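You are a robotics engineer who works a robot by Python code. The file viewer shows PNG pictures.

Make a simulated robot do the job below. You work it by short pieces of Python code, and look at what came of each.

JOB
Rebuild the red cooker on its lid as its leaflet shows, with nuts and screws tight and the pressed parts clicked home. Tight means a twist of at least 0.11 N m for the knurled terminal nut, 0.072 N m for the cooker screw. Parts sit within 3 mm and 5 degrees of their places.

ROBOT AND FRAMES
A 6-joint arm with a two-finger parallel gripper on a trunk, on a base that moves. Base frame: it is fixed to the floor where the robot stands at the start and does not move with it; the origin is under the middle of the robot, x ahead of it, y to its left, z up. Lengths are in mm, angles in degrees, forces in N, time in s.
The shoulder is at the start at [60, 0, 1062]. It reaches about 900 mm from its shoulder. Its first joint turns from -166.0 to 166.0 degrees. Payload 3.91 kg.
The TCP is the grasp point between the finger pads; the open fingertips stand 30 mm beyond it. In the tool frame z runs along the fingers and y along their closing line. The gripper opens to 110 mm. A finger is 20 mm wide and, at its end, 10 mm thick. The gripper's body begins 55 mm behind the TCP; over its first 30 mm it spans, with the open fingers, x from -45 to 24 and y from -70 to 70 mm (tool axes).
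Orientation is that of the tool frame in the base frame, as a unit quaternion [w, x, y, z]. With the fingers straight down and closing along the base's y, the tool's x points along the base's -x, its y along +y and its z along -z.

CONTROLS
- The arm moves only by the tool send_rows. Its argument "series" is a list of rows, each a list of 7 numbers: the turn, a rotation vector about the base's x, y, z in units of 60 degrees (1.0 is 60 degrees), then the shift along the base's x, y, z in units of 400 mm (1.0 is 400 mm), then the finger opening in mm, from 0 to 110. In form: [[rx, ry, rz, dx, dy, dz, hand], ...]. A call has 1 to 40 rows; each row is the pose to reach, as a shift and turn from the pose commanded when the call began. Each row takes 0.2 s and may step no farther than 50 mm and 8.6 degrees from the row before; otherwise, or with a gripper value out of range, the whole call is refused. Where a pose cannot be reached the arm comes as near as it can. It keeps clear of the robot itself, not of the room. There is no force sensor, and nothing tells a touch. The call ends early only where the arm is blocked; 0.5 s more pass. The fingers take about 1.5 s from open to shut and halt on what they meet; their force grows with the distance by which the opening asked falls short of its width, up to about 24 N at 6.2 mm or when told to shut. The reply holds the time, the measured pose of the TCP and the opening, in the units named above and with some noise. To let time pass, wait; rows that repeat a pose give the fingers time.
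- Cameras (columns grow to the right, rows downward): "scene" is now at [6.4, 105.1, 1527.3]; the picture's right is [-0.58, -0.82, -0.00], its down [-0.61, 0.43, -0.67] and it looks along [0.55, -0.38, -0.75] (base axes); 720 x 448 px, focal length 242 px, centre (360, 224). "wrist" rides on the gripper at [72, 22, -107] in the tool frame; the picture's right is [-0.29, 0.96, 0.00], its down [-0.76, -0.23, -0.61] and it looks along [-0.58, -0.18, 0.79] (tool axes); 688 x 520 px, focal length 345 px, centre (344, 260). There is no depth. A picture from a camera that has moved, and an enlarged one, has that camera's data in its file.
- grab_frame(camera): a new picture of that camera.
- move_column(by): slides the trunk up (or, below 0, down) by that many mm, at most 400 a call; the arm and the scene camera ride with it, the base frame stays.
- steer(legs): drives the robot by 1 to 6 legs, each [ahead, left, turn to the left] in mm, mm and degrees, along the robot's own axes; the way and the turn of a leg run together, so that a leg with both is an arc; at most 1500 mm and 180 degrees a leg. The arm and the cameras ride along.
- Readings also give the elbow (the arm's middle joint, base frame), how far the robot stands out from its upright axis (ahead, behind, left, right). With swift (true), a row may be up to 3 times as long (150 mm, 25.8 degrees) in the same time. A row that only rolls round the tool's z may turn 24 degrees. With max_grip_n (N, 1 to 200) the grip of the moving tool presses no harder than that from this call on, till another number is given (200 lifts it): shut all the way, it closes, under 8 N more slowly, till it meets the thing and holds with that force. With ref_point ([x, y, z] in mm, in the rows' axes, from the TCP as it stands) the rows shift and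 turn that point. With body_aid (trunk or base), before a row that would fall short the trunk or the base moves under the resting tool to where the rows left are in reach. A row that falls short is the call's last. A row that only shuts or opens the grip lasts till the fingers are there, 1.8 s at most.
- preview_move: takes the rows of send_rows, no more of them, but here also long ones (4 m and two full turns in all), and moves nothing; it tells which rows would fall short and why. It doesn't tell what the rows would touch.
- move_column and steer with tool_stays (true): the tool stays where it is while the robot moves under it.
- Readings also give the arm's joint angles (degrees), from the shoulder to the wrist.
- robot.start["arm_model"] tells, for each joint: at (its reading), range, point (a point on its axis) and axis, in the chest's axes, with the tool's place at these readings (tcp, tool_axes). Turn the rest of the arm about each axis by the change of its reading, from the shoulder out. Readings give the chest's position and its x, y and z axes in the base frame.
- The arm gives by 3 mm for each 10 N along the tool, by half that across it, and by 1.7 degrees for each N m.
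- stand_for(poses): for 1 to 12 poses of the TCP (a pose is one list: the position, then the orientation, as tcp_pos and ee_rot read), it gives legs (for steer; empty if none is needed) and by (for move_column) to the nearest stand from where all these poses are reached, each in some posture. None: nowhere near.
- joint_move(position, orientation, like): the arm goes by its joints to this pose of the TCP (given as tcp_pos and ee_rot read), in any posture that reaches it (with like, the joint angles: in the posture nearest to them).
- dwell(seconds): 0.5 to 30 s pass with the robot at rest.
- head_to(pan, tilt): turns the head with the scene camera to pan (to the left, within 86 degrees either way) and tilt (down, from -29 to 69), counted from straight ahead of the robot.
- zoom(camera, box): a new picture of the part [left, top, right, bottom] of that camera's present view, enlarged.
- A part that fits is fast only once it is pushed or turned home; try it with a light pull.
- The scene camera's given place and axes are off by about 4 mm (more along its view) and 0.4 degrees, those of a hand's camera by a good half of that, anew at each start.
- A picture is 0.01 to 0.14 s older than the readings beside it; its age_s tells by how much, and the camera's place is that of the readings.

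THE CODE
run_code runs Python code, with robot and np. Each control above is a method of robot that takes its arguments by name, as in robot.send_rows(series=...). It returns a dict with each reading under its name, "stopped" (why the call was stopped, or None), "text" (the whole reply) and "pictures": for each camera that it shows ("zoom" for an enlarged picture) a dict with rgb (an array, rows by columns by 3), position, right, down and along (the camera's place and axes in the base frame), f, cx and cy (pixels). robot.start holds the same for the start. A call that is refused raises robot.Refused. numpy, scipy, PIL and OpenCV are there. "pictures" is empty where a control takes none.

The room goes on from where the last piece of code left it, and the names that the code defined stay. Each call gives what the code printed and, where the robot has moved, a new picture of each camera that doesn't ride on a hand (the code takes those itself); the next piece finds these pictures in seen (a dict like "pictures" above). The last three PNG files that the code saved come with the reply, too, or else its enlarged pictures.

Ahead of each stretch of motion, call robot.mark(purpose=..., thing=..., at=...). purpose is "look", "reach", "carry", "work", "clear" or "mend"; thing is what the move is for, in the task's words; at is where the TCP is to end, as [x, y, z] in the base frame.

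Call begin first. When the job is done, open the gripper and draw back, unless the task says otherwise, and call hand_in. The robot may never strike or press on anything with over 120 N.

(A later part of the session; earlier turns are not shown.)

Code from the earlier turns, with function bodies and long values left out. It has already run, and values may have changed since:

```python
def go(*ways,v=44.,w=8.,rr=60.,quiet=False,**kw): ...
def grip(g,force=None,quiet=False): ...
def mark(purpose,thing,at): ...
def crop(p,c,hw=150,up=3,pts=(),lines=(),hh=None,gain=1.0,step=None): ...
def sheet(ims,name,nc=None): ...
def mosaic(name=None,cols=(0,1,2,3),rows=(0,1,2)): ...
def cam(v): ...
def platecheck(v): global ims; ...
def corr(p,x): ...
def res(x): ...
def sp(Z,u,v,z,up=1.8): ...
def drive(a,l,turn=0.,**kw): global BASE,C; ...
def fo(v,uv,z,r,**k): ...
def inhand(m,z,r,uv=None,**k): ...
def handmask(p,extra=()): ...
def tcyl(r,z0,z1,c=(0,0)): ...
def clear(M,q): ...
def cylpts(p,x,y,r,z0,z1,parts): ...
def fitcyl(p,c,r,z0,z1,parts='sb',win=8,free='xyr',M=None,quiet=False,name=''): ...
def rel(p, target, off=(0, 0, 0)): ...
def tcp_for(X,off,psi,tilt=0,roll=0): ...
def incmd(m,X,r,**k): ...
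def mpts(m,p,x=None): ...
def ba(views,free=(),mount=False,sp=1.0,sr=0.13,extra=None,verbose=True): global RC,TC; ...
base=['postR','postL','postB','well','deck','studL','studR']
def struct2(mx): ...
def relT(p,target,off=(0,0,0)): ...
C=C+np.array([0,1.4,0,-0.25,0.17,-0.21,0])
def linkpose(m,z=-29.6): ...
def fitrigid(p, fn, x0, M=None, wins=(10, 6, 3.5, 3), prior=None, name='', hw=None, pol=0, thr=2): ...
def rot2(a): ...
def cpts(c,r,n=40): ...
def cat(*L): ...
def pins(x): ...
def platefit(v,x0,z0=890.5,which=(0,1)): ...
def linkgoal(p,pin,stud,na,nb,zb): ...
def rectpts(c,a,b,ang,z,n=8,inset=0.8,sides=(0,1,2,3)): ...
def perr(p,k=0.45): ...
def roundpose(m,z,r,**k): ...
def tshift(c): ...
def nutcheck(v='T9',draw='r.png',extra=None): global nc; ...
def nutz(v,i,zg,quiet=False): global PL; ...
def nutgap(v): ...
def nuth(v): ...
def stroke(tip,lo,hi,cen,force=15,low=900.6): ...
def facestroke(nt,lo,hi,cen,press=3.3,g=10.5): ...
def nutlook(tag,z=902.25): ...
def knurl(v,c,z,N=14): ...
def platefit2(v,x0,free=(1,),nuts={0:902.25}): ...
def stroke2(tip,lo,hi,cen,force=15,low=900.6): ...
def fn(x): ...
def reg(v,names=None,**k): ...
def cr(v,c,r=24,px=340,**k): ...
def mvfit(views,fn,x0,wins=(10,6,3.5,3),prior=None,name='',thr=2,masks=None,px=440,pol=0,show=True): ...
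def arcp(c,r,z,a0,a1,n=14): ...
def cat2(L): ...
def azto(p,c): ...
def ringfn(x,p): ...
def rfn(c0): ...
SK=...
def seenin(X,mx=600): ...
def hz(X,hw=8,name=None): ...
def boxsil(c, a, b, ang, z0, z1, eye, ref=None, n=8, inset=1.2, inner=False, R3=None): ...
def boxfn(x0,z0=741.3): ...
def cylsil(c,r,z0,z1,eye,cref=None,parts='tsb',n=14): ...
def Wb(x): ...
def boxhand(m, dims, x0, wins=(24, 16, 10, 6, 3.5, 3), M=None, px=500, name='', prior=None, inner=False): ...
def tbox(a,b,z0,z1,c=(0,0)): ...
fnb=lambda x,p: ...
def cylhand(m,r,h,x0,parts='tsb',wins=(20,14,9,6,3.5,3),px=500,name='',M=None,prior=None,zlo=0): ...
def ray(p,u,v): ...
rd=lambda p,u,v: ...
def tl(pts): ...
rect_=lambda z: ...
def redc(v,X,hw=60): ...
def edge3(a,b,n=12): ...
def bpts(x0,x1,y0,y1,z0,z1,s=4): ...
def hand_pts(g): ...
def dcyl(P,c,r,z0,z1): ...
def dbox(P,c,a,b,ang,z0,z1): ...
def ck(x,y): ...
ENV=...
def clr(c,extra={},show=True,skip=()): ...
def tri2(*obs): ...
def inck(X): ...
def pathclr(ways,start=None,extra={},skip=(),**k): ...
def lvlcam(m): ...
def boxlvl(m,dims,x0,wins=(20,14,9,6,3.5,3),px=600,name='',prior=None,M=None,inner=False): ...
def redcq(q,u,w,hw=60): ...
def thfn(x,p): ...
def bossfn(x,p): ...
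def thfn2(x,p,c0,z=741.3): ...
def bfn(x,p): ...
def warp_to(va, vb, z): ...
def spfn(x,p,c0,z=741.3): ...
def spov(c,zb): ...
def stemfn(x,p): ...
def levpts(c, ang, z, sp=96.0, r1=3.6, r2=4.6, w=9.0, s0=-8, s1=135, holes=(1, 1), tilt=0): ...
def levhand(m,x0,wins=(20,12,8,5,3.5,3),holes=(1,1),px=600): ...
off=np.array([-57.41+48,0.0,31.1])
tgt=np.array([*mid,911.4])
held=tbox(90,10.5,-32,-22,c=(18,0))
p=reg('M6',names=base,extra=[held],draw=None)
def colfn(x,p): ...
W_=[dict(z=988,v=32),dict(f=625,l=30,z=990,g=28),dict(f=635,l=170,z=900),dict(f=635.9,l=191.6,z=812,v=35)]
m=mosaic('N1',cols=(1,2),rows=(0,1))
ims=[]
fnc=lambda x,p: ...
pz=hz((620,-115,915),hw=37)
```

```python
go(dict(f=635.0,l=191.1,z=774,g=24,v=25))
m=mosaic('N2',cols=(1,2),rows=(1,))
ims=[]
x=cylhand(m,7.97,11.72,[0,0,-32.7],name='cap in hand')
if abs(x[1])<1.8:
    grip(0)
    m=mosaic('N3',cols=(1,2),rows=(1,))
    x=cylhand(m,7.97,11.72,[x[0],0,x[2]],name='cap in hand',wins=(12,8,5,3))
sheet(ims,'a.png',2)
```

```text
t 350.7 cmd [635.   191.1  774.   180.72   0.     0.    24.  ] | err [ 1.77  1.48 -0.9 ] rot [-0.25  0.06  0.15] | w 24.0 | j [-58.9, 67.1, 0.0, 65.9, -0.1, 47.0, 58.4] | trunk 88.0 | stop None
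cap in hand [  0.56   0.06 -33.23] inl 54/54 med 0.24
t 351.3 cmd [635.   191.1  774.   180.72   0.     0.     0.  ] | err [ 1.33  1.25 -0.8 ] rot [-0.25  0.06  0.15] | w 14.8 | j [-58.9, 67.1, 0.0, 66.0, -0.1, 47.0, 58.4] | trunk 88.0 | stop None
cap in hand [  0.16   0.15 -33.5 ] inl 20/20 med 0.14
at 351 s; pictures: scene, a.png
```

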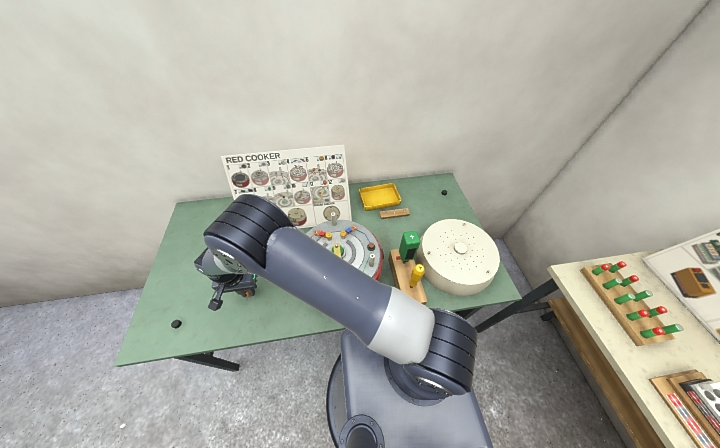

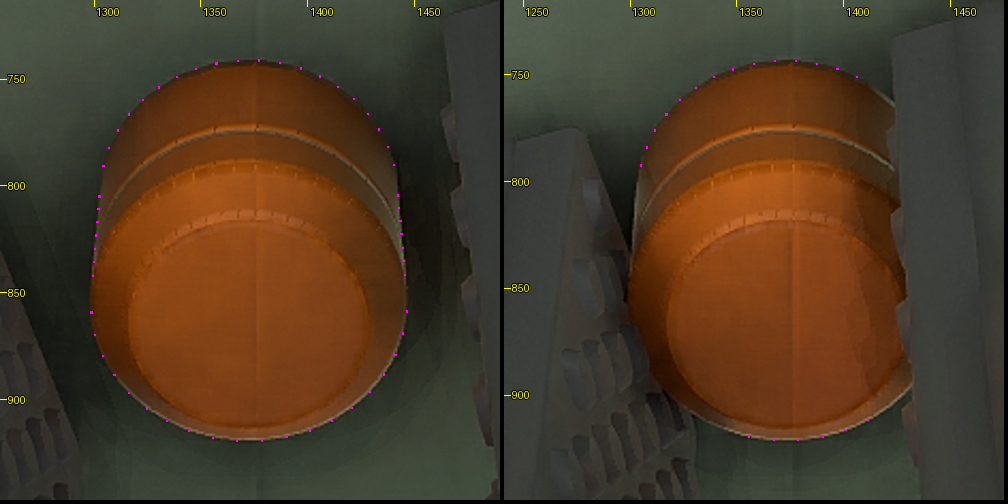

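```python
off=np.array([0.45,-0.1,33.0]); tgt=np.array([576.16,-115.79,921.3]); T=tcp_for(tgt,off,180.72); print(T)
mark('carry','pivot cap',T)
W_=[dict(z=820,v=35),dict(f=622,l=150,z=930),dict(f=602,l=50,z=992),dict(f=T[0]+3,l=T[1]+18,z=992),dict(f=T[0],l=T[1],z=983),dict(z=969,v=14)]
pathclr(W_)
go(*W_)
m=mosaic('N4')
held=tcyl(9,-34,-19)
p=reg('N4',names=base,extra=[held],draw='r.png')
print(relT(p,tgt,off))
ims=[]
x=cylhand(m,7.97,11.72,[0.3,0.1,-33.3],name='cap in hand',wins=(6,3.5,3))
ims.append(crop(p,np.array([576.16,-115.79,930.]),hw=125,up=2,lines=[(cylsil((576.16,-115.79),3,921.2,926.7,p['position'],parts='sb')[0],0)]))
sheet(ims,'a.png',2)
```

```text
[ 576.61 -115.68  954.3 ]
13 rows {'finger-table': (14.0, 0), 'finger-postL': (25.9, 8), 'finger-pivot': (11.0, 12), 'finger-finR': (26.9, 12), 'finger-finL': (26.9, 12)}
t 354.3 cmd [ 576.61 -115.68  969.    180.72    0.      0.      0.  ] | err [-1.35 -0.52  0.5 ] rot [ 0.03 -0.11  0.15] | w 14.8 | j [-36.3, 12.0, 0.0, 120.8, 0.0, 47.1, 35.8] | trunk 88.0 | stop None
N4 tcp [ 574.17 -115.96  969.3 ] true-cmd [-2.44 -0.28  0.3 ] rot [-0.13 -0.1   0.42] sd [0.07 0.13 0.06] | postR 30/30 0.2 postL 30/30 0.0 well 38/39 0.2 deck 66/66 0.2
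[  2.38   0.35 -15.  ]
cap in hand [ -0.06   0.24 -34.1 ] inl 18/19 med 0.24
at 354 s; pictures: scene, r.png, a.png
```

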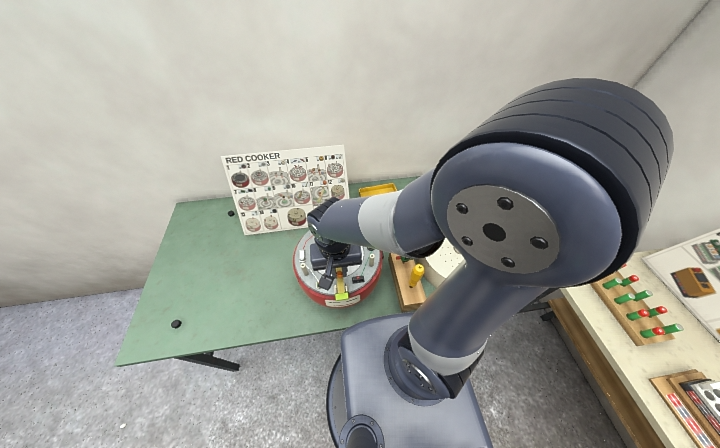

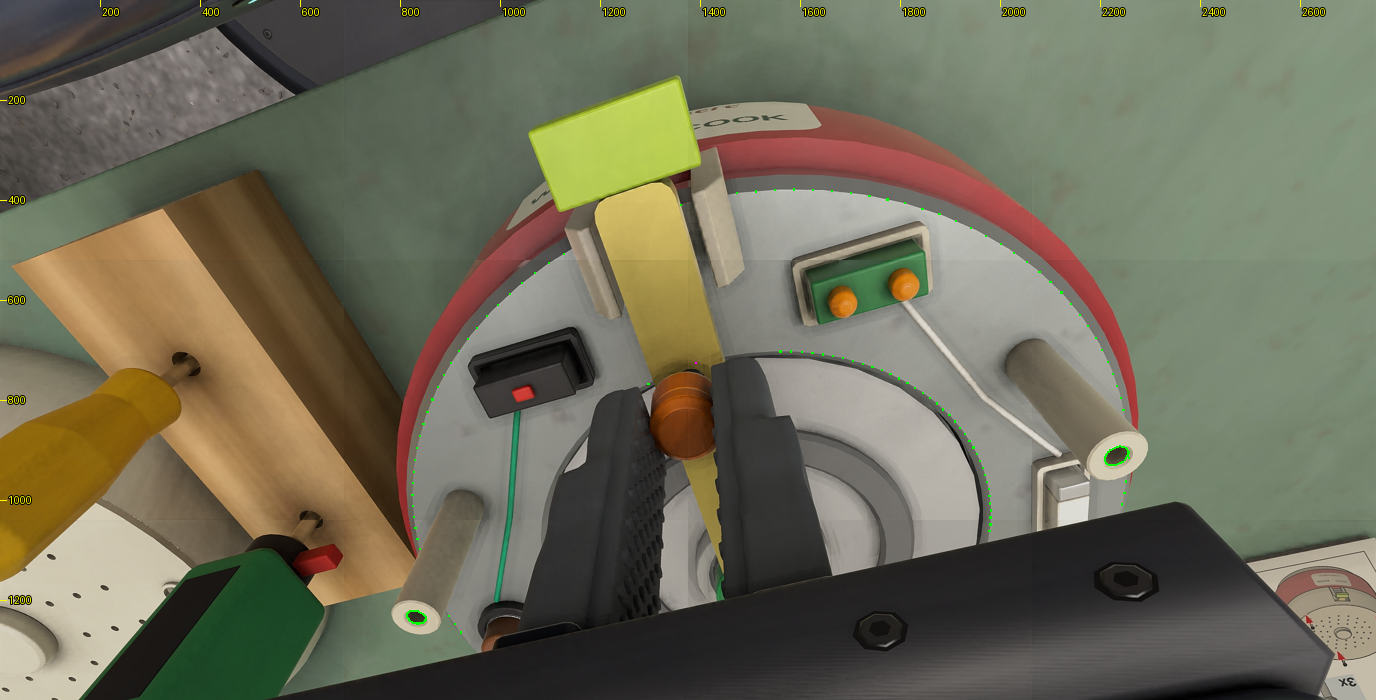

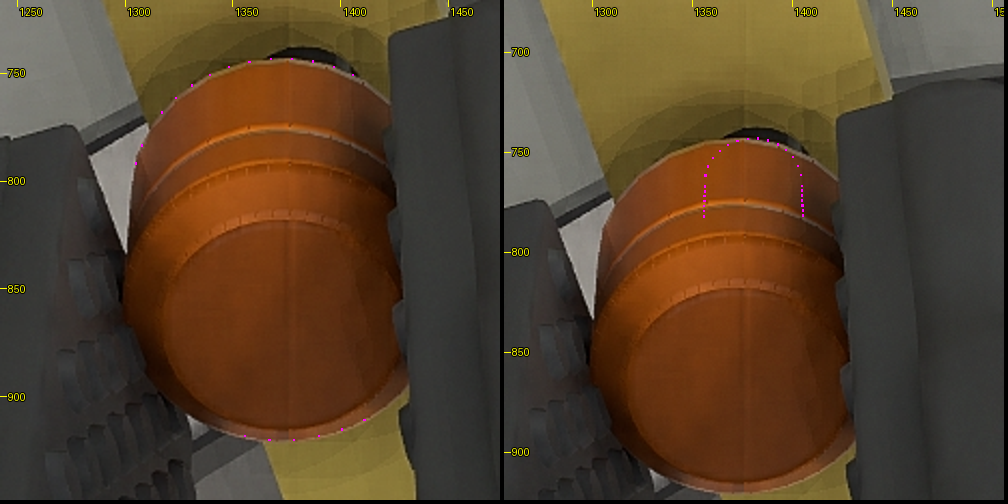

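```python
off=np.array([0.35,-0.1,33.2]); T=tcp_for(tgt,off,180.72); e=perr(p); print(T,e)
go(dict(f=T[0]-e[0],l=T[1]-e[1],z=963.2,v=5))
m=mosaic('N5')
p=reg('N5',names=base,extra=[held],draw=None)
print(relT(p,tgt,off))
ims=[crop(p,np.array([576.16,-115.79,930.]),hw=125,up=2)]; sheet(ims,'a.png',1)
```

```text
[ 576.51 -115.69  954.5 ] [-1.26 -0.12  0.25]
t 355.2 cmd [ 577.77 -115.56  963.2   180.72    0.      0.      0.  ] | err [ 0.31 -1.79  1.5 ] rot [ 0.03 -0.11  0.15] | w 14.8 | j [-35.9, 13.1, 0.0, 120.7, 0.0, 46.1, 35.3] | trunk 88.0 | stop None
N5 tcp [ 577.01 -116.25  964.29] true-cmd [-0.76 -0.69  1.09] rot [-0.1  -0.11  0.39] sd [0.06 0.12 0.06] | postR 30/30 0.2 postL 30/30 0.0 well 40/40 0.2 deck 65/65 0.3
[-0.56  0.63 -9.79]
at 355 s; pictures: scene, a.png
```

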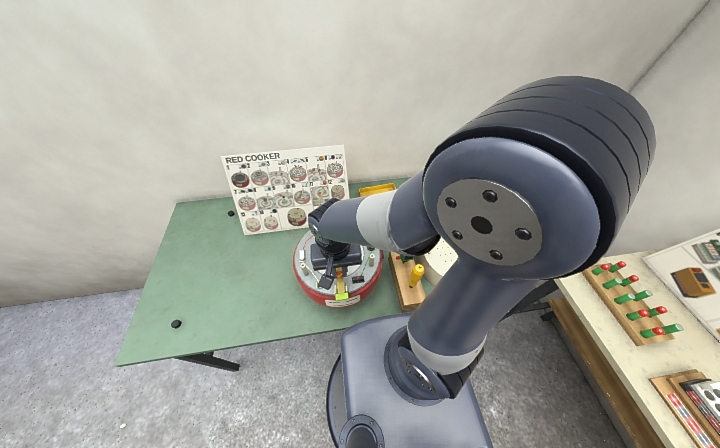

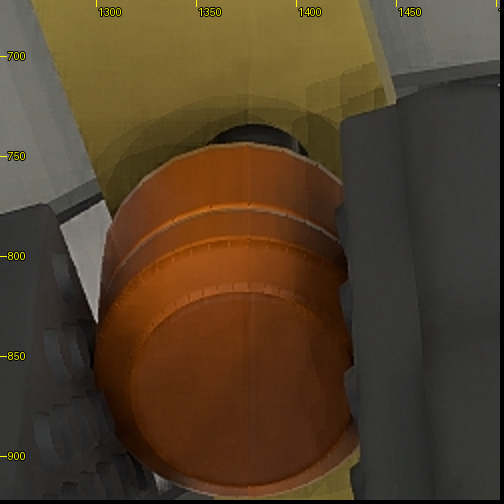

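```python
e=perr(p); print(e)
go(dict(f=T[0]-e[0],l=T[1]-e[1],z=962,v=3),dict(z=957.3,v=2.5))
m=mosaic('N6')
p=reg('N6',names=base,extra=[held],draw=None)
print(relT(p,tgt,off))
ims.append(crop(p,np.array([576.16,-115.79,930.]),hw=125,up=2)); sheet(ims,'a.png',2)
```

```text
[-0.51 -0.31  0.6 ]
t 356.1 cmd [ 577.02 -115.37  957.3   180.72    0.      0.      0.  ] | err [-0.24 -0.73  1.1 ] rot [ 0.03 -0.11  0.15] | w 14.8 | j [-36.0, 14.1, 0.0, 121.2, 0.0, 44.6, 35.4] | trunk 88.0 | stop None
N6 tcp [ 576.89 -115.91  957.55] true-cmd [-0.13 -0.53  0.25] rot [-0.11 -0.1   0.39] sd [0.05 0.12 0.05] | postR 30/30 0.3 postL 30/30 0.0 well 34/34 0.2 deck 62/62 0.2
[-0.44  0.29 -3.05]
at 356 s; pictures: scene, a.png
```

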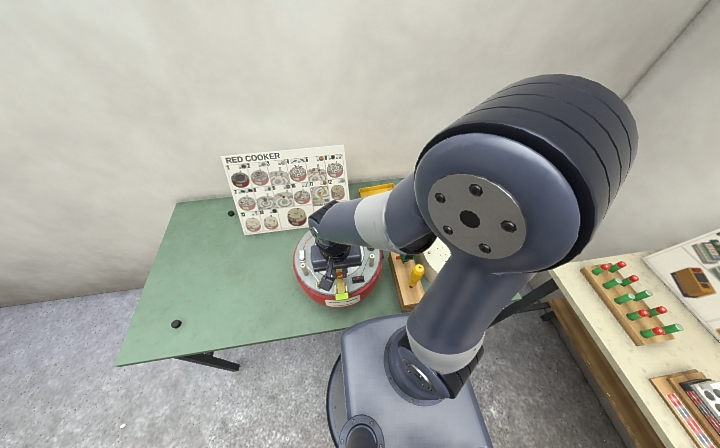

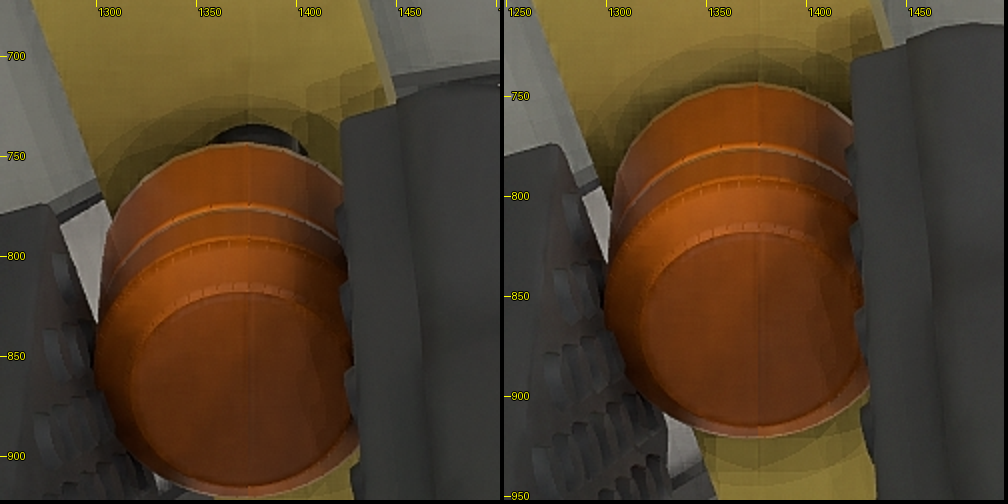

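```python
mark('work','pivot cap',T)
go(dict(f=576.8,l=-115.5,z=948,v=2.7))
m=mosaic('N7')
p=reg('N7',names=base,extra=[held],draw=None)
print(relT(p,tgt,off))
ims=[crop(p,np.array([576.16,-115.79,930.]),hw=125,up=2)]
x=cylhand(m,7.97,11.72,[0.3,0.1,-33.3],name='cap in hand',wins=(6,3.5,3))
zh=p['tcp'][2]
if abs(zh-954.5)<1.2:
    go(dict(z=zh+1.7,v=5))
    m=mosaic('N8')
    p=reg('N8',names=base,extra=[held],draw=None)
    ims.append(crop(p,np.array([576.16,-115.79,930.]),hw=125,up=2))
sheet(ims,'a.png',3)
```

```text
t 357.4 cmd [ 576.8  -115.5   948.    180.72    0.      0.      0.  ] | err [ 0.15 -0.51  4.5 ] rot [ 0.05 -0.22  0.04] | w 14.9 | j [-35.9, 14.8, 0.0, 121.4, 0.0, 43.6, 35.4] | trunk 88.0 | stop None
N7 tcp [ 576.83 -115.68  953.97] true-cmd [ 0.03 -0.18  5.97] rot [ 0.   -0.21  0.32] sd [0.05 0.13 0.05] | postR 30/30 0.2 postL 30/30 0.0 well 33/33 0.2 deck 61/61 0.3
[-0.44 -0.01  0.54]
cap in hand [  0.57   0.07 -32.43] inl 19/20 med 0.25
t 358.6 cmd [ 576.8  -115.5   955.67  180.72    0.      0.      0.  ] | err [-0.97  0.15  0.73] rot [-0.06 -0.25  0.15] | w 14.8 | j [-36.3, 14.3, 0.0, 121.2, -0.2, 44.3, 35.8] | trunk 88.0 | stop None
N8 tcp [ 576.34 -115.16  956.51] true-cmd [-0.46  0.34  0.85] rot [-0.19 -0.19  0.38] sd [0.06 0.13 0.05] | postR 30/30 0.3 postL 30/30 0.0 well 33/33 0.2 deck 62/62 0.2
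at 359 s; pictures: scene, a.png
```

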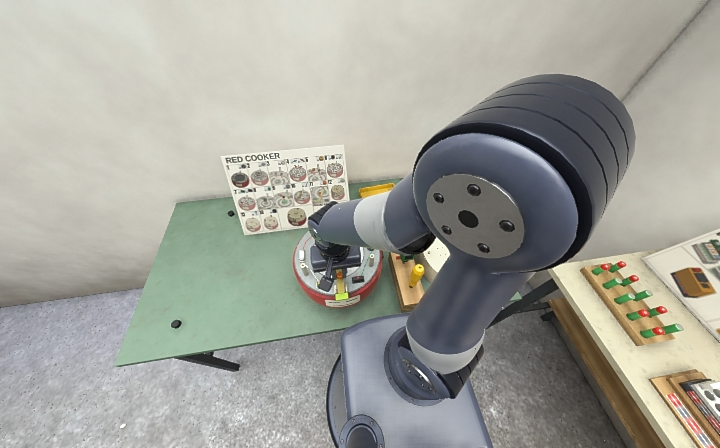

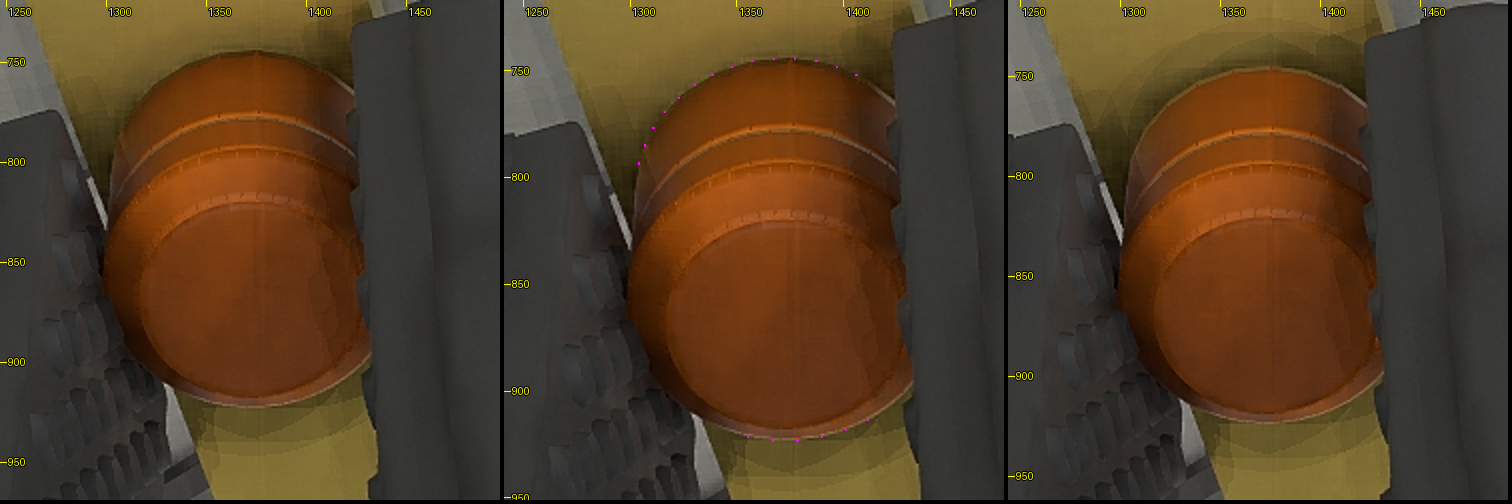

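```python
ims=[]
def topfn(dims,x0): 
    a,b,h=dims
    def fn(x,p):
        X,T_=boxsil(x[:2],a,b,x[2],x[3]-h,x[3],p['position'],ref=(x0[:2],a,b,x0[2],x0[3]-h,x0[3]),inner=False)
        k=boxsil(x0[:2],a,b,x0[2],x0[3]-h,x0[3],p['position'])[0][:,2]>888
        return X[k],T_[k]
    return fn
for n,dims,x0,vs in [('fuse',(16.6,4.84,13.15),[674.59,-9.46,0.85,894.6],['M4','M6','K4','L4','L6']),('block',(14.54,5.72,14.3),[575.5,-65.9,90.85,895.8],['M4','M6','N4','J4','J7']),('switch',(13.85,5.35,16.2),[577,-165.65,90.85,897.6],['M4','M6','N4','N7'])]:
    x=mvfit(vs,topfn(dims,x0),x0,wins=(5,3.5,3),name=n,px=260)
fb=lambda x,p: cat2([cylsil(x[:2],9,886,x[2],p['position'],cref=(677.73,-219.1),parts='ts',n=20)])
x=mvfit(['M4','K4','L4','L6','K6'],fb,[677.73,-219.1,894.5],wins=(5,3.5,3),name='brown',px=260)
sheet(ims,'a.png',5)
print(SK)
```

```text
fuse [674.84  -9.3    0.13 893.9 ] inl 79/96 med 0.51
block [575.54 -65.68  90.94 895.72] inl 93/103 med 0.32
switch [ 577.02 -165.74   91.2   897.02] inl 85/96 med 0.24
brown [ 677.53 -218.97  896.6 ] inl 137/161 med 0.46
{'ring': array([ 677.73, -219.1 ]), 'fuse': array([674.59,  -9.46]), 'blk': array([ 577.  , -165.65]), 'wht': array([575.5, -65.9])}
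at 359 s; pictures: a.png
```

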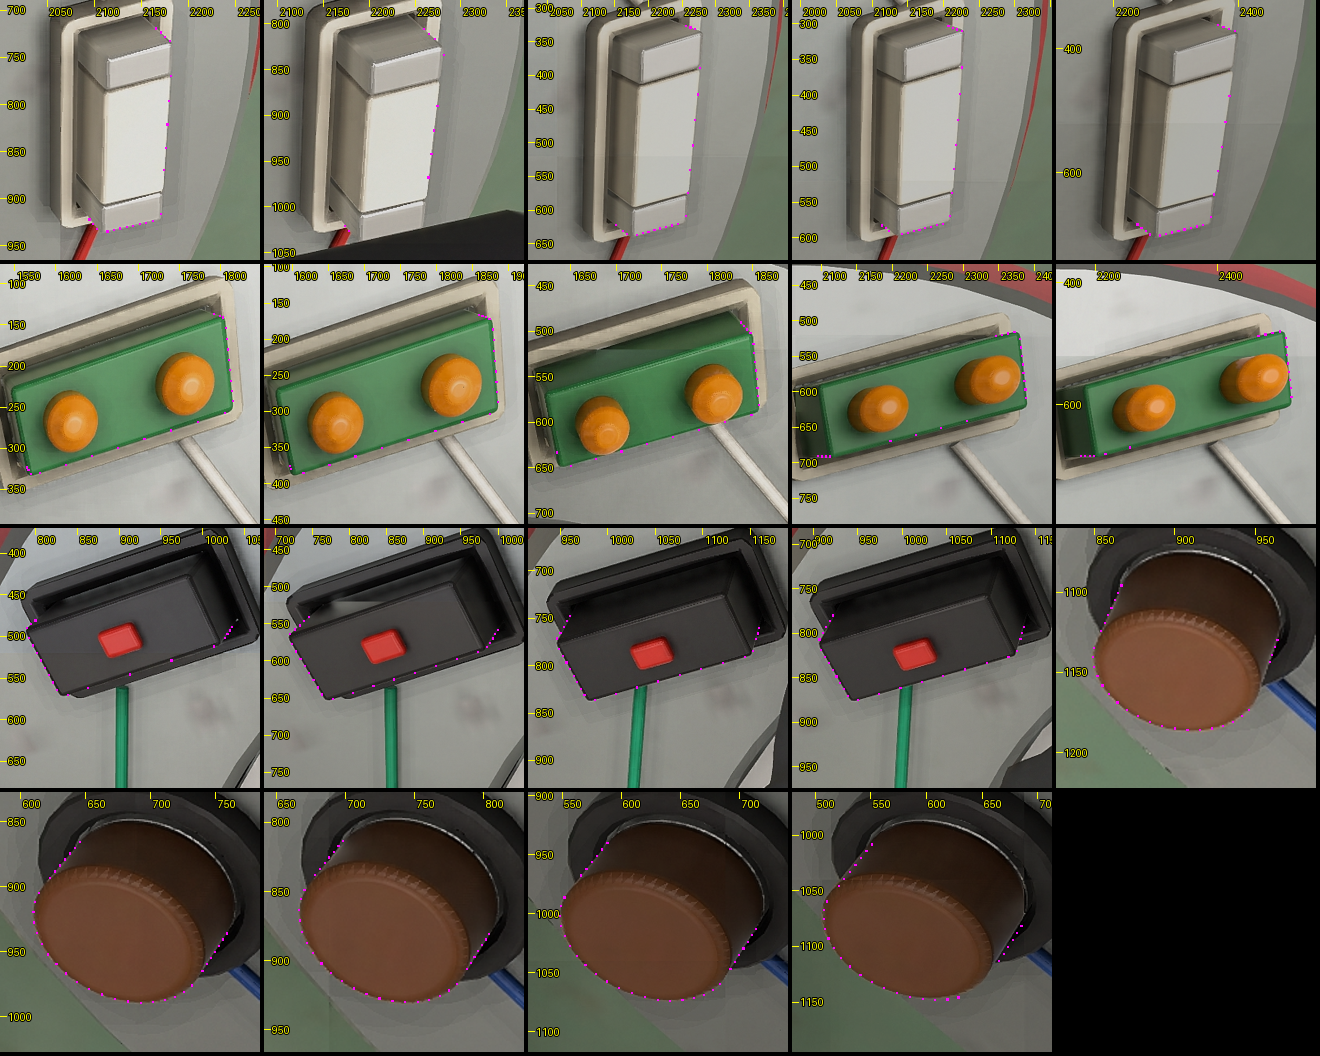

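```python
mark('work','pivot cap',[576.6,-115.7,954])
go(dict(f=576.75,l=-115.6,z=963.5,v=5),dict(z=957,v=3))
m=mosaic('N9')
p=reg('N9',names=base,extra=[held],draw=None); print(relT(p,tgt,off))
if p['tcp'][2]<958.6:
    go(dict(z=945,v=3),dict(z=945))
    m=mosaic('N10')
    p=reg('N10',names=base,extra=[held],draw=None); print(relT(p,tgt,off))
ims=[crop(p,np.array([576.16,-115.79,930.]),hw=125,up=2)]
x=cylhand(m,7.97,11.72,[0.3,0.1,-33.0],name='cap in hand',wins=(6,3.5,3))
sheet(ims,'a.png',2)
```

```text
t 359.7 cmd [ 576.75 -115.6   957.    180.72    0.      0.      0.  ] | err [-0.37 -1.04  0.4 ] rot [ 0.03 -0.11  0.15] | w 14.8 | j [-35.9, 14.1, 0.0, 121.2, 0.0, 44.6, 35.4] | trunk 88.0 | stop None
N9 tcp [ 576.64 -116.14  957.6 ] true-cmd [-0.11 -0.54  0.6 ] rot [-0.09 -0.11  0.38] sd [0.05 0.13 0.05] | postR 30/30 0.2 postL 30/30 0.1 well 34/34 0.2 deck 61/61 0.3
[-0.19  0.51 -3.1 ]
t 361.1 cmd [ 576.75 -115.6   945.    180.72    0.      0.      0.  ] | err [ 1.24 -0.9   5.3 ] rot [0.22 0.05 0.15] | w 15.2 | j [-35.8, 15.4, 0.0, 121.4, 0.2, 43.0, 35.1] | trunk 88.0 | stop None
N10 tcp [ 577.22 -115.73  951.14] true-cmd [ 0.47 -0.13  6.14] rot [ 0.06 -0.11  0.27] sd [0.05 0.13 0.05] | postR 17/17 0.3 postL 30/30 0.0 well 31/31 0.2 deck 59/61 0.2
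[-0.78  0.01  3.36]
cap in hand [ -1.1    0.81 -34.15] inl 19/19 med 0.26
at 361 s; pictures: scene, a.png
```

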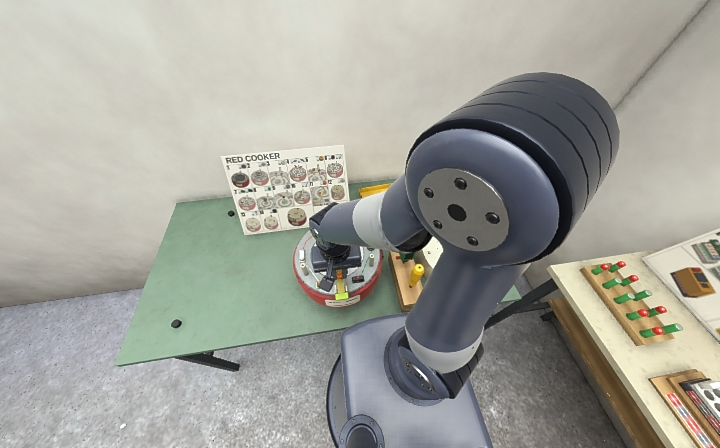

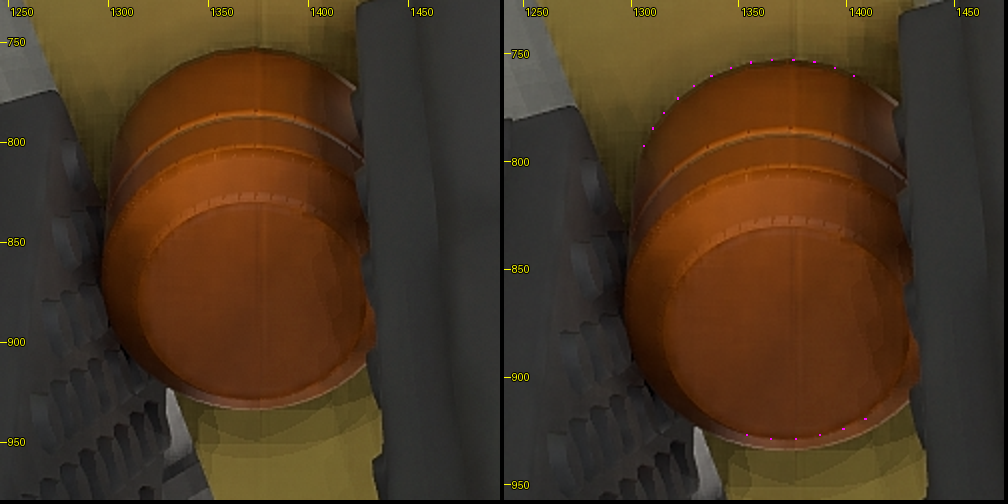

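```python
go(dict(z=950.8,v=6),quiet=True)
grip(0,2.5)
go(dict(z=954,v=1.6))
m=mosaic('N11')
p=reg('N11',names=base,extra=[held],draw=None); print(relT(p,tgt,off))
ims=ims[:1]+[crop(p,np.array([576.16,-115.79,930.]),hw=125,up=2,lines=[(cylsil((576.16,-115.79),7.97,921.3,933.0,p['position'],parts='tb',n=24)[0],0)])]
sheet(ims,'a.png',2)
```

```text
t 362.3 cmd [ 576.75 -115.6   950.8   180.72    0.      0.      0.  ] | err [ 1.41 -0.81 -0.6 ] rot [0.08 0.14 0.15] | w 15.5 | j [-35.8, 15.3, 0.0, 121.4, 0.1, 43.4, 35.2] | trunk 88.0 | stop None
t 363.7 cmd [ 576.75 -115.6   954.    180.72    0.      0.      0.  ] | err [2.25 0.85 1.9 ] rot [0.   0.   0.15] | w 15.7 | j [-36.0, 14.8, 0.0, 121.1, -0.1, 44.2, 35.6] | trunk 88.0 | stop None
N11 tcp [ 577.49 -115.23  954.84] true-cmd [0.74 0.37 0.84] rot [-0.23 -0.02  0.33] sd [0.05 0.12 0.05] | postR 30/30 0.2 postL 30/30 0.0 well 33/33 0.2 deck 61/62 0.3
[-0.99 -0.32 -0.34]
at 364 s; pictures: scene, a.png
```

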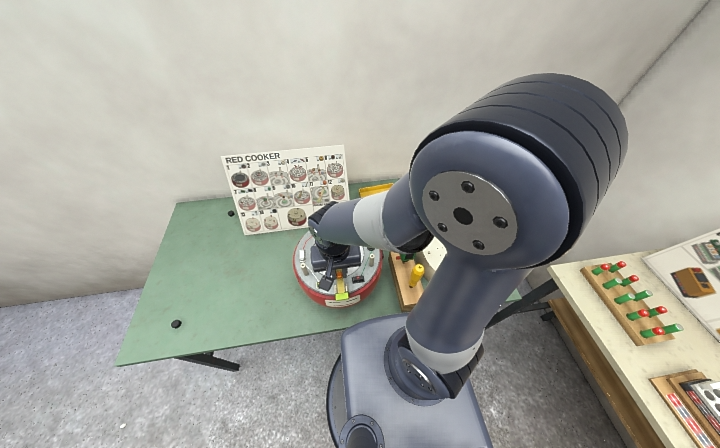

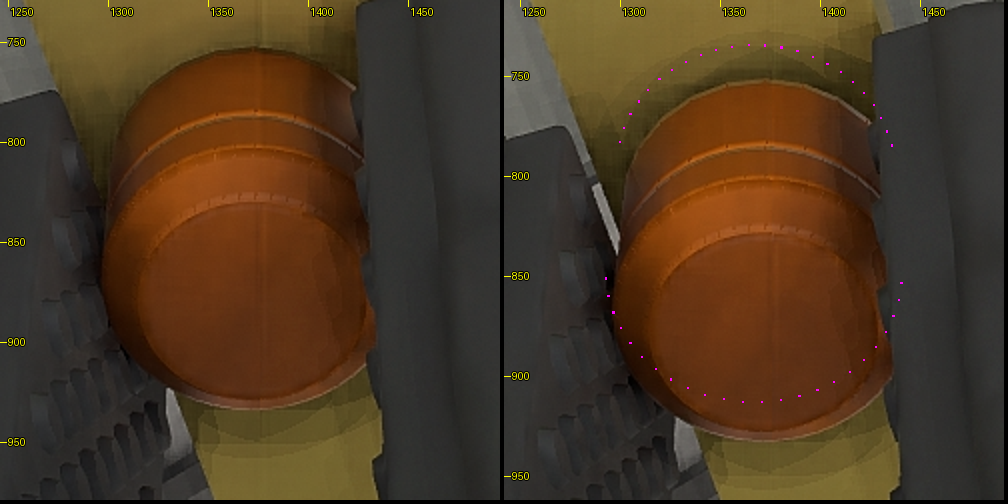

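```python
mark('work','pivot cap',[576.3,-115.8,965])
go(dict(f=576.4,l=-115.8,z=951.5,v=4),dict(z=951.5,g=21),dict(z=951.5,g=22),dict(z=970,v=14),quiet=True,max_grip_n=200)
m=mosaic('N12')
p=reg('N12',names=base,draw=None)
ims=[]
fcap=lambda x,p: cat2([cylsil(x[:2],7.97,x[2],x[2]+11.72,p['position'],cref=(576.16,-115.79),parts='tsb',n=20)])
xc0=mvfit(['N12'],fcap,[576.16,-115.79,921.3],wins=(8,5,3),name='cap',px=500)
sheet(ims,'a.png',1)
```

```text
N12 tcp [ 575.66 -115.37  970.7 ] true-cmd [-0.74  0.43  0.7 ] rot [-0.29 -0.01  0.32] sd [0.07 0.13 0.06] | postR 30/30 0.2 postL 30/30 0.0 well 40/41 0.0 deck 63/64 0.2
cap [ 576.5  -115.56  922.46] inl 39/43 med 0.17
at 365 s; pictures: scene, a.png
```

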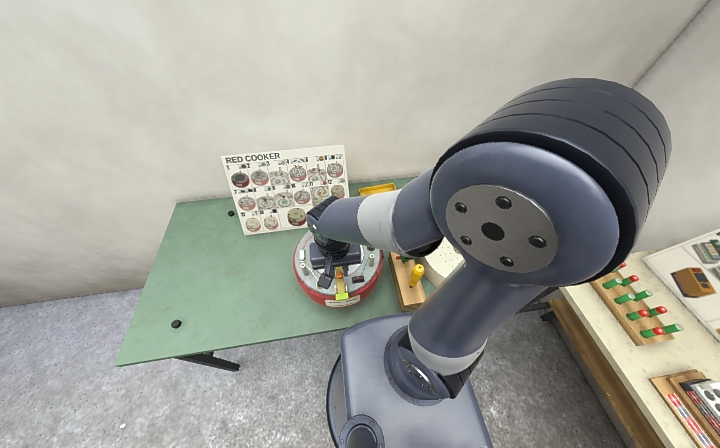

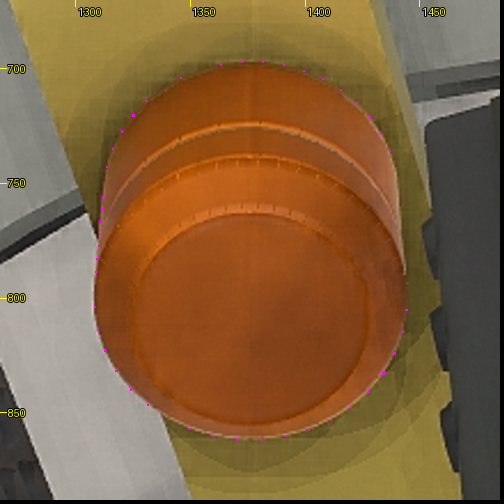

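```python
go(dict(f=576.5,l=-115.8,z=969,g=0),dict(z=969,g=0),dict(z=961,v=3))
m=mosaic('N13')
p=reg('N13',names=base,draw=None,extra=[tcyl(9,-46,-29)]); z1=p['tcp'][2]
ims=[crop(p,np.array([576.16,-115.79,930.]),hw=125,up=2)]
go(dict(z=z1-13.5,v=3),dict(z=z1-13.5))
m=mosaic('N14')
p=reg('N14',names=base,draw=None,extra=[tcyl(9,-46,-29)]); print(z1,p['tcp'][2],(p['tcp'][2]-C[2])/0.3)
ims.append(crop(p,np.array([576.16,-115.79,930.]),hw=125,up=2))
sheet(ims,'a.png',2)
```

```text
t 365.9 cmd [ 576.5  -115.8   961.    180.72    0.      0.      0.  ] | err [ 0.46 -0.66  2.8 ] rot [-0.14  0.08  0.04] | w 0.0 | j [-36.2, 13.2, 0.0, 120.7, -0.1, 46.2, 35.7] | trunk 88.0 | stop None
N13 tcp [ 575.94 -115.59  964.22] true-cmd [-0.56  0.21  3.22] rot [-0.27 -0.03  0.32] sd [0.06 0.13 0.06] | postR 30/30 0.2 postL 30/30 0.0 well 52/52 0.2 deck 65/65 0.2
t 367.0 cmd [ 576.5  -115.8   950.72  180.72    0.      0.      0.  ] | err [ 0.32 -0.39 12.88] rot [-0.08 -0.14  0.04] | w 0.0 | j [-36.2, 13.4, 0.0, 120.6, -0.2, 45.9, 35.9] | trunk 88.0 | stop None
N14 tcp [ 575.92 -115.39  963.99] true-cmd [-0.58  0.41 13.27] rot [-0.21 -0.22  0.3 ] sd [0.06 0.13 0.06] | postR 30/30 0.2 postL 30/30 0.0 well 54/54 0.2 deck 65/65 0.3
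964.2211292255947 963.9903841432887 44.23084972564652
at 367 s; pictures: scene, a.png
```

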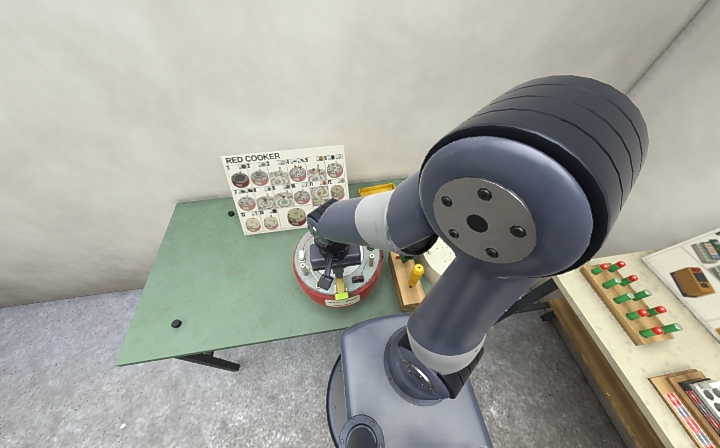

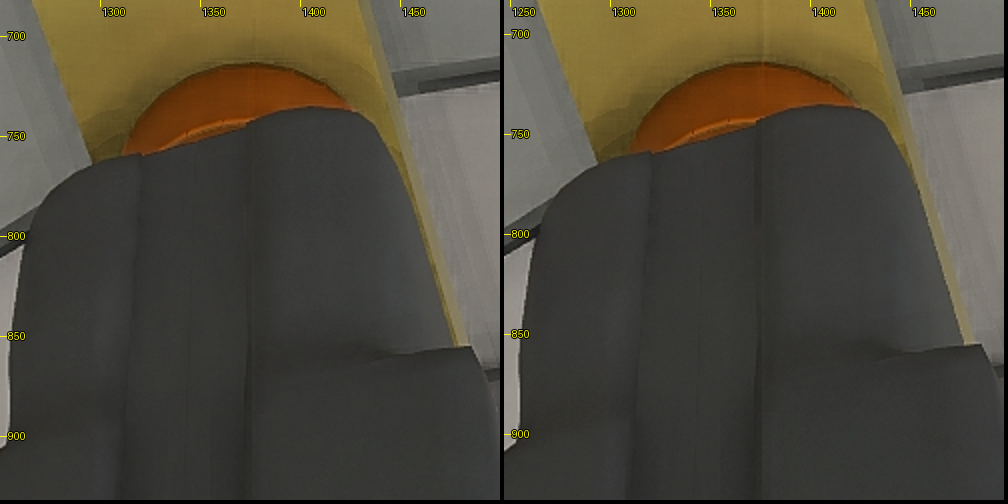

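```python
go(dict(z=967,v=9),dict(z=967,g=22),dict(z=967,g=22),dict(f=576.6,l=-115.7,z=954,v=7),quiet=True)
grip(0,2.5)
m=mosaic('N15')
p=reg('N15',names=base,extra=[held],draw=None)
ov=lambda p:[(cylsil((576.4,-115.6),7.97,921.3,933.0,p['position'],parts='tb',n=24)[0],0)]
ims=[crop(p,np.array([576.16,-115.79,930.]),hw=125,up=2,lines=ov(p))]
go(dict(z=957,v=1.6))
m=mosaic('N16')
p=reg('N16',names=base,extra=[held],draw=None)
ims.append(crop(p,np.array([576.16,-115.79,930.]),hw=125,up=2,lines=ov(p)))
sheet(ims,'a.png',2)
```

```text
t 369.0 cmd [ 576.6  -115.7   954.    180.72    0.      0.      0.  ] | err [ 1.39 -1.47  0.2 ] rot [-0.22 -0.05  0.04] | w 16.0 | j [-36.2, 14.8, 0.0, 121.2, -0.4, 44.1, 35.9] | trunk 88.0 | stop None
N15 tcp [ 577.03 -115.59  954.31] true-cmd [0.43 0.11 0.31] rot [-0.37 -0.12  0.32] sd [0.05 0.12 0.05] | postR 30/30 0.2 postL 30/30 0.0 well 32/32 0.2 deck 61/62 0.3
t 370.0 cmd [ 576.6  -115.7   957.    180.72    0.      0.      0.  ] | err [-0.45 -0.95 -0.5 ] rot [-0.22 -0.05  0.15] | w 16.2 | j [-36.2, 14.3, 0.0, 121.3, -0.3, 44.4, 35.9] | trunk 88.0 | stop None
N16 tcp [ 576.17 -115.61  956.24] true-cmd [-0.43  0.09 -0.76] rot [-0.33 -0.14  0.34] sd [0.05 0.13 0.05] | postR 30/30 0.2 postL 30/30 0.0 well 32/32 0.2 deck 62/62 0.3
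at 370 s; pictures: scene, a.png
```

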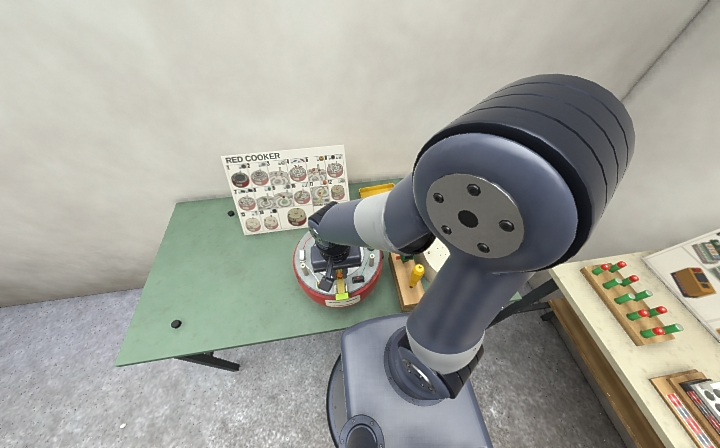

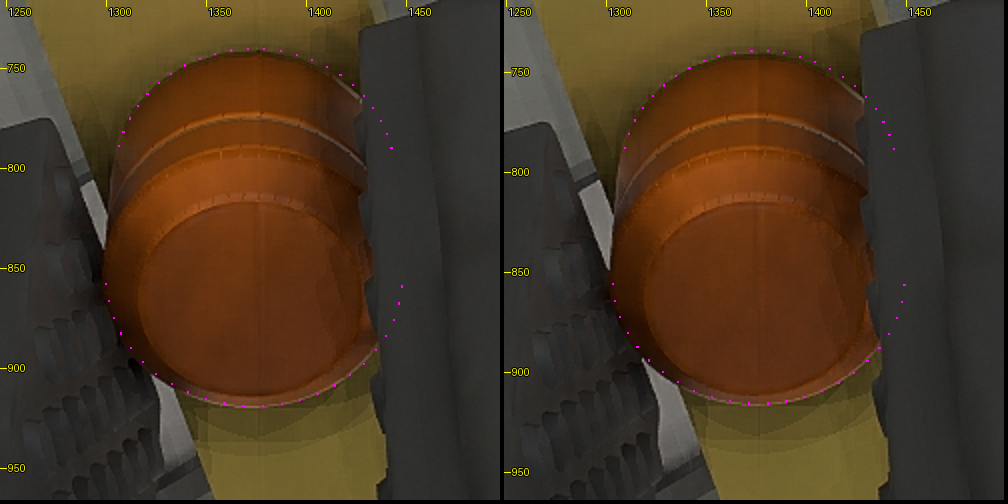

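```python
go(dict(z=960,v=1.6))
m=mosaic('N17')
p=reg('N17',names=base,extra=[held],draw=None)
ims.append(crop(p,np.array([576.16,-115.79,930.]),hw=125,up=2,lines=ov(p)))
sheet(ims,'a.png',3)
```

```text
t 371.0 cmd [ 576.6  -115.7   960.    180.72    0.      0.      0.  ] | err [ 1.65 -0.21 -1.8 ] rot [-0.25  0.06  0.04] | w 16.2 | j [-36.2, 14.0, 0.0, 120.9, -0.3, 45.2, 35.9] | trunk 88.0 | stop None
N17 tcp [ 576.68 -115.54  959.03] true-cmd [ 0.08  0.16 -0.97] rot [-0.42 -0.03  0.33] sd [0.06 0.12 0.06] | postR 30/30 0.3 postL 30/30 0.0 well 34/35 0.0 deck 65/66 0.3
at 371 s; pictures: scene, a.png
```

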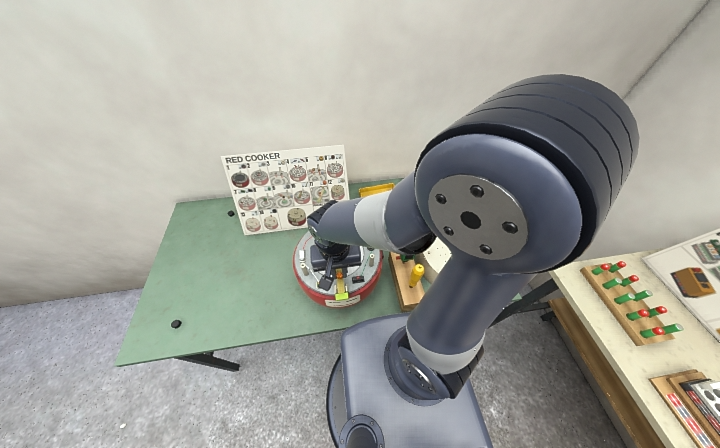

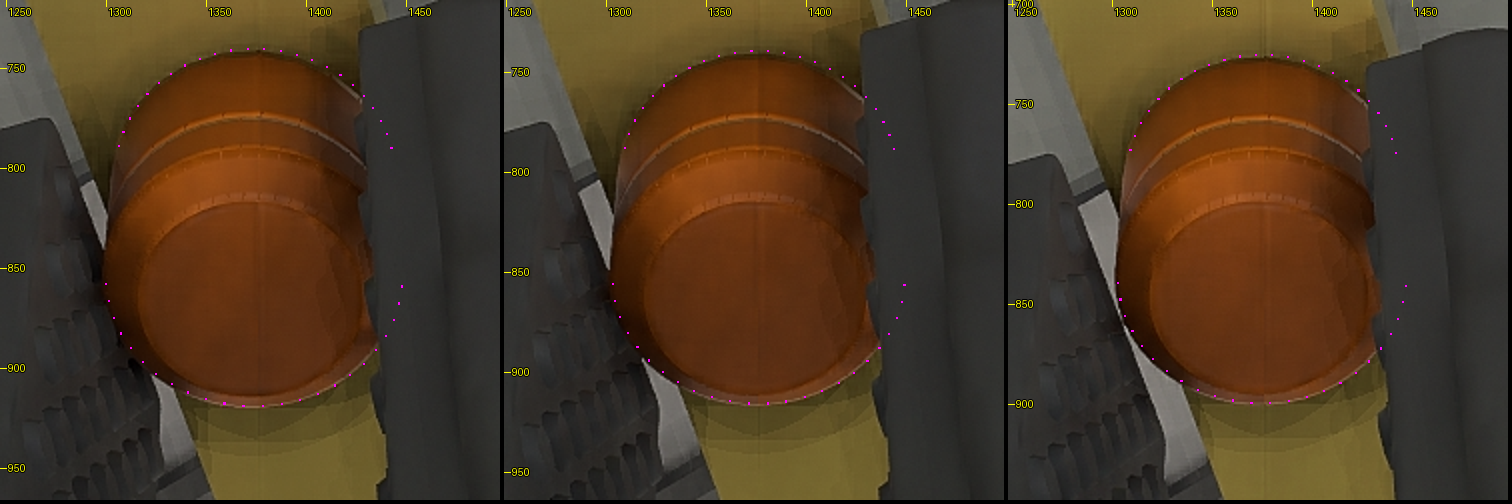

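```python
ENV['lever']=lambda P:dbox(P,ck(-70,0),85,9,0.87,913,921.5); ENV['cap']=lambda P:dcyl(P,(576.3,-115.7),8,921,934.4)
mark('clear','pivot cap',[576.6,-115.7,975])
go(dict(z=961,g=22,v=4),dict(z=975,v=14),quiet=True,max_grip_n=200)
mark('work','thermostat',[672.6,-114.5,957.4])
go(dict(f=620,l=-115.2,z=977,g=10),dict(f=666,l=-114.6,z=971,g=0),dict(f=672.6,l=-114.5,z=964,v=10),dict(z=958,v=4))
m=mosaic('P1')
p=reg('P1',names=base,draw=None,extra=[tcyl(9,-46,-29)])
ims=[crop(p,np.array([665,-114.8,905.]),hw=220,up=1.5)]
sheet(ims,'a.png',1)
```

```text
t 373.5 cmd [ 672.6  -114.5   958.    180.72    0.      0.      0.  ] | err [ 0.95 -0.56  0.5 ] rot [ 0.14 -0.08  0.15] | w 0.0 | j [-27.0, 24.2, 0.0, 106.5, 0.1, 49.2, 26.3] | trunk 88.0 | stop None
P1 tcp [ 672.35 -114.6   959.54] true-cmd [-0.25 -0.1   1.54] rot [-0.   -0.01  0.38] sd [0.07 0.13 0.04] | postR 30/30 0.0 well 97/98 0.2 deck 59/62 0.3 studL 42/43 0.2
at 373 s; pictures: scene, a.png
```

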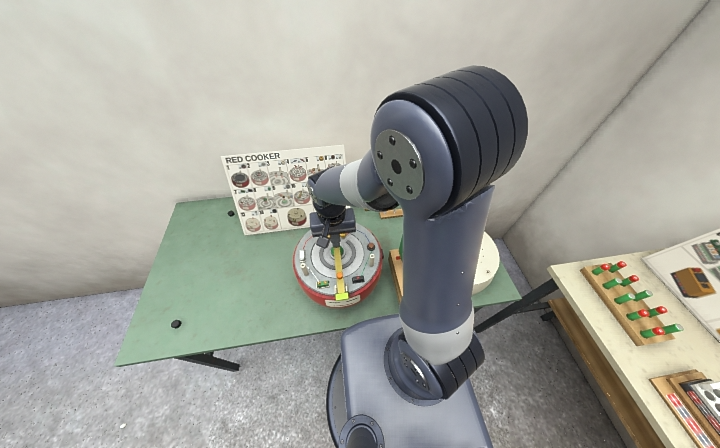

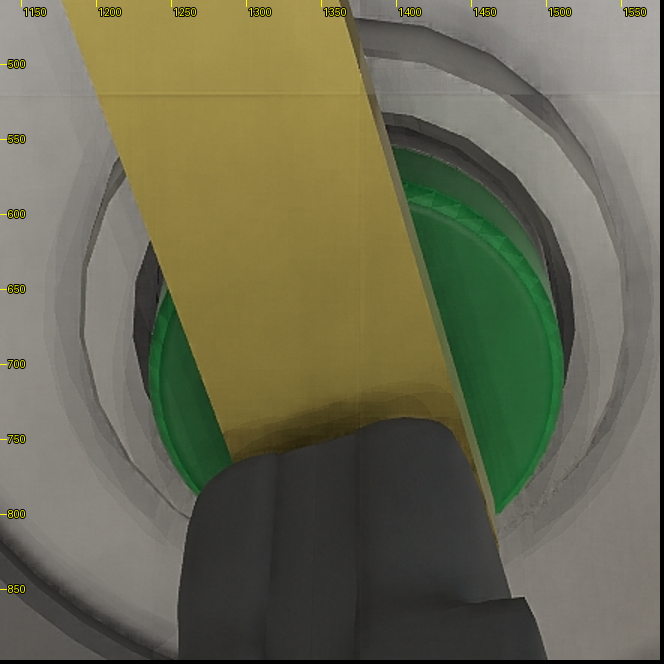

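```python
go(dict(z=946,v=3.5),dict(z=946))
m=mosaic('P2')
p=reg('P2',names=base,draw=None,extra=[tcyl(9,-46,-29)]); print((p['tcp'][2]-C[2])/0.3)
print(seenin((668,-526,810),900)[:40])
pz=hz((668,-526,800),hw=48); ims=[crop(pz,np.array([668,-526,800.]),hw=300,hh=224,up=2)]
sheet(ims,'a.png',1)
```

```text
t 374.6 cmd [ 672.6  -114.5   946.    180.72    0.      0.      0.  ] | err [ 0.05 -0.12 11.5 ] rot [ 0.19 -0.31  0.26] | w 0.0 | j [-26.9, 24.7, 0.0, 106.4, 0.2, 48.6, 26.2] | trunk 88.0 | stop None
P2 tcp [ 672.88 -114.51  957.76] true-cmd [ 0.28 -0.01 11.76] rot [ 0.13 -0.19  0.36] sd [0.06 0.12 0.04] | postR 30/30 0.0 well 98/98 0.2 deck 62/64 0.2 studL 43/43 0.3
39.18444093290191
[]
at 375 s; pictures: scene, a.png
```

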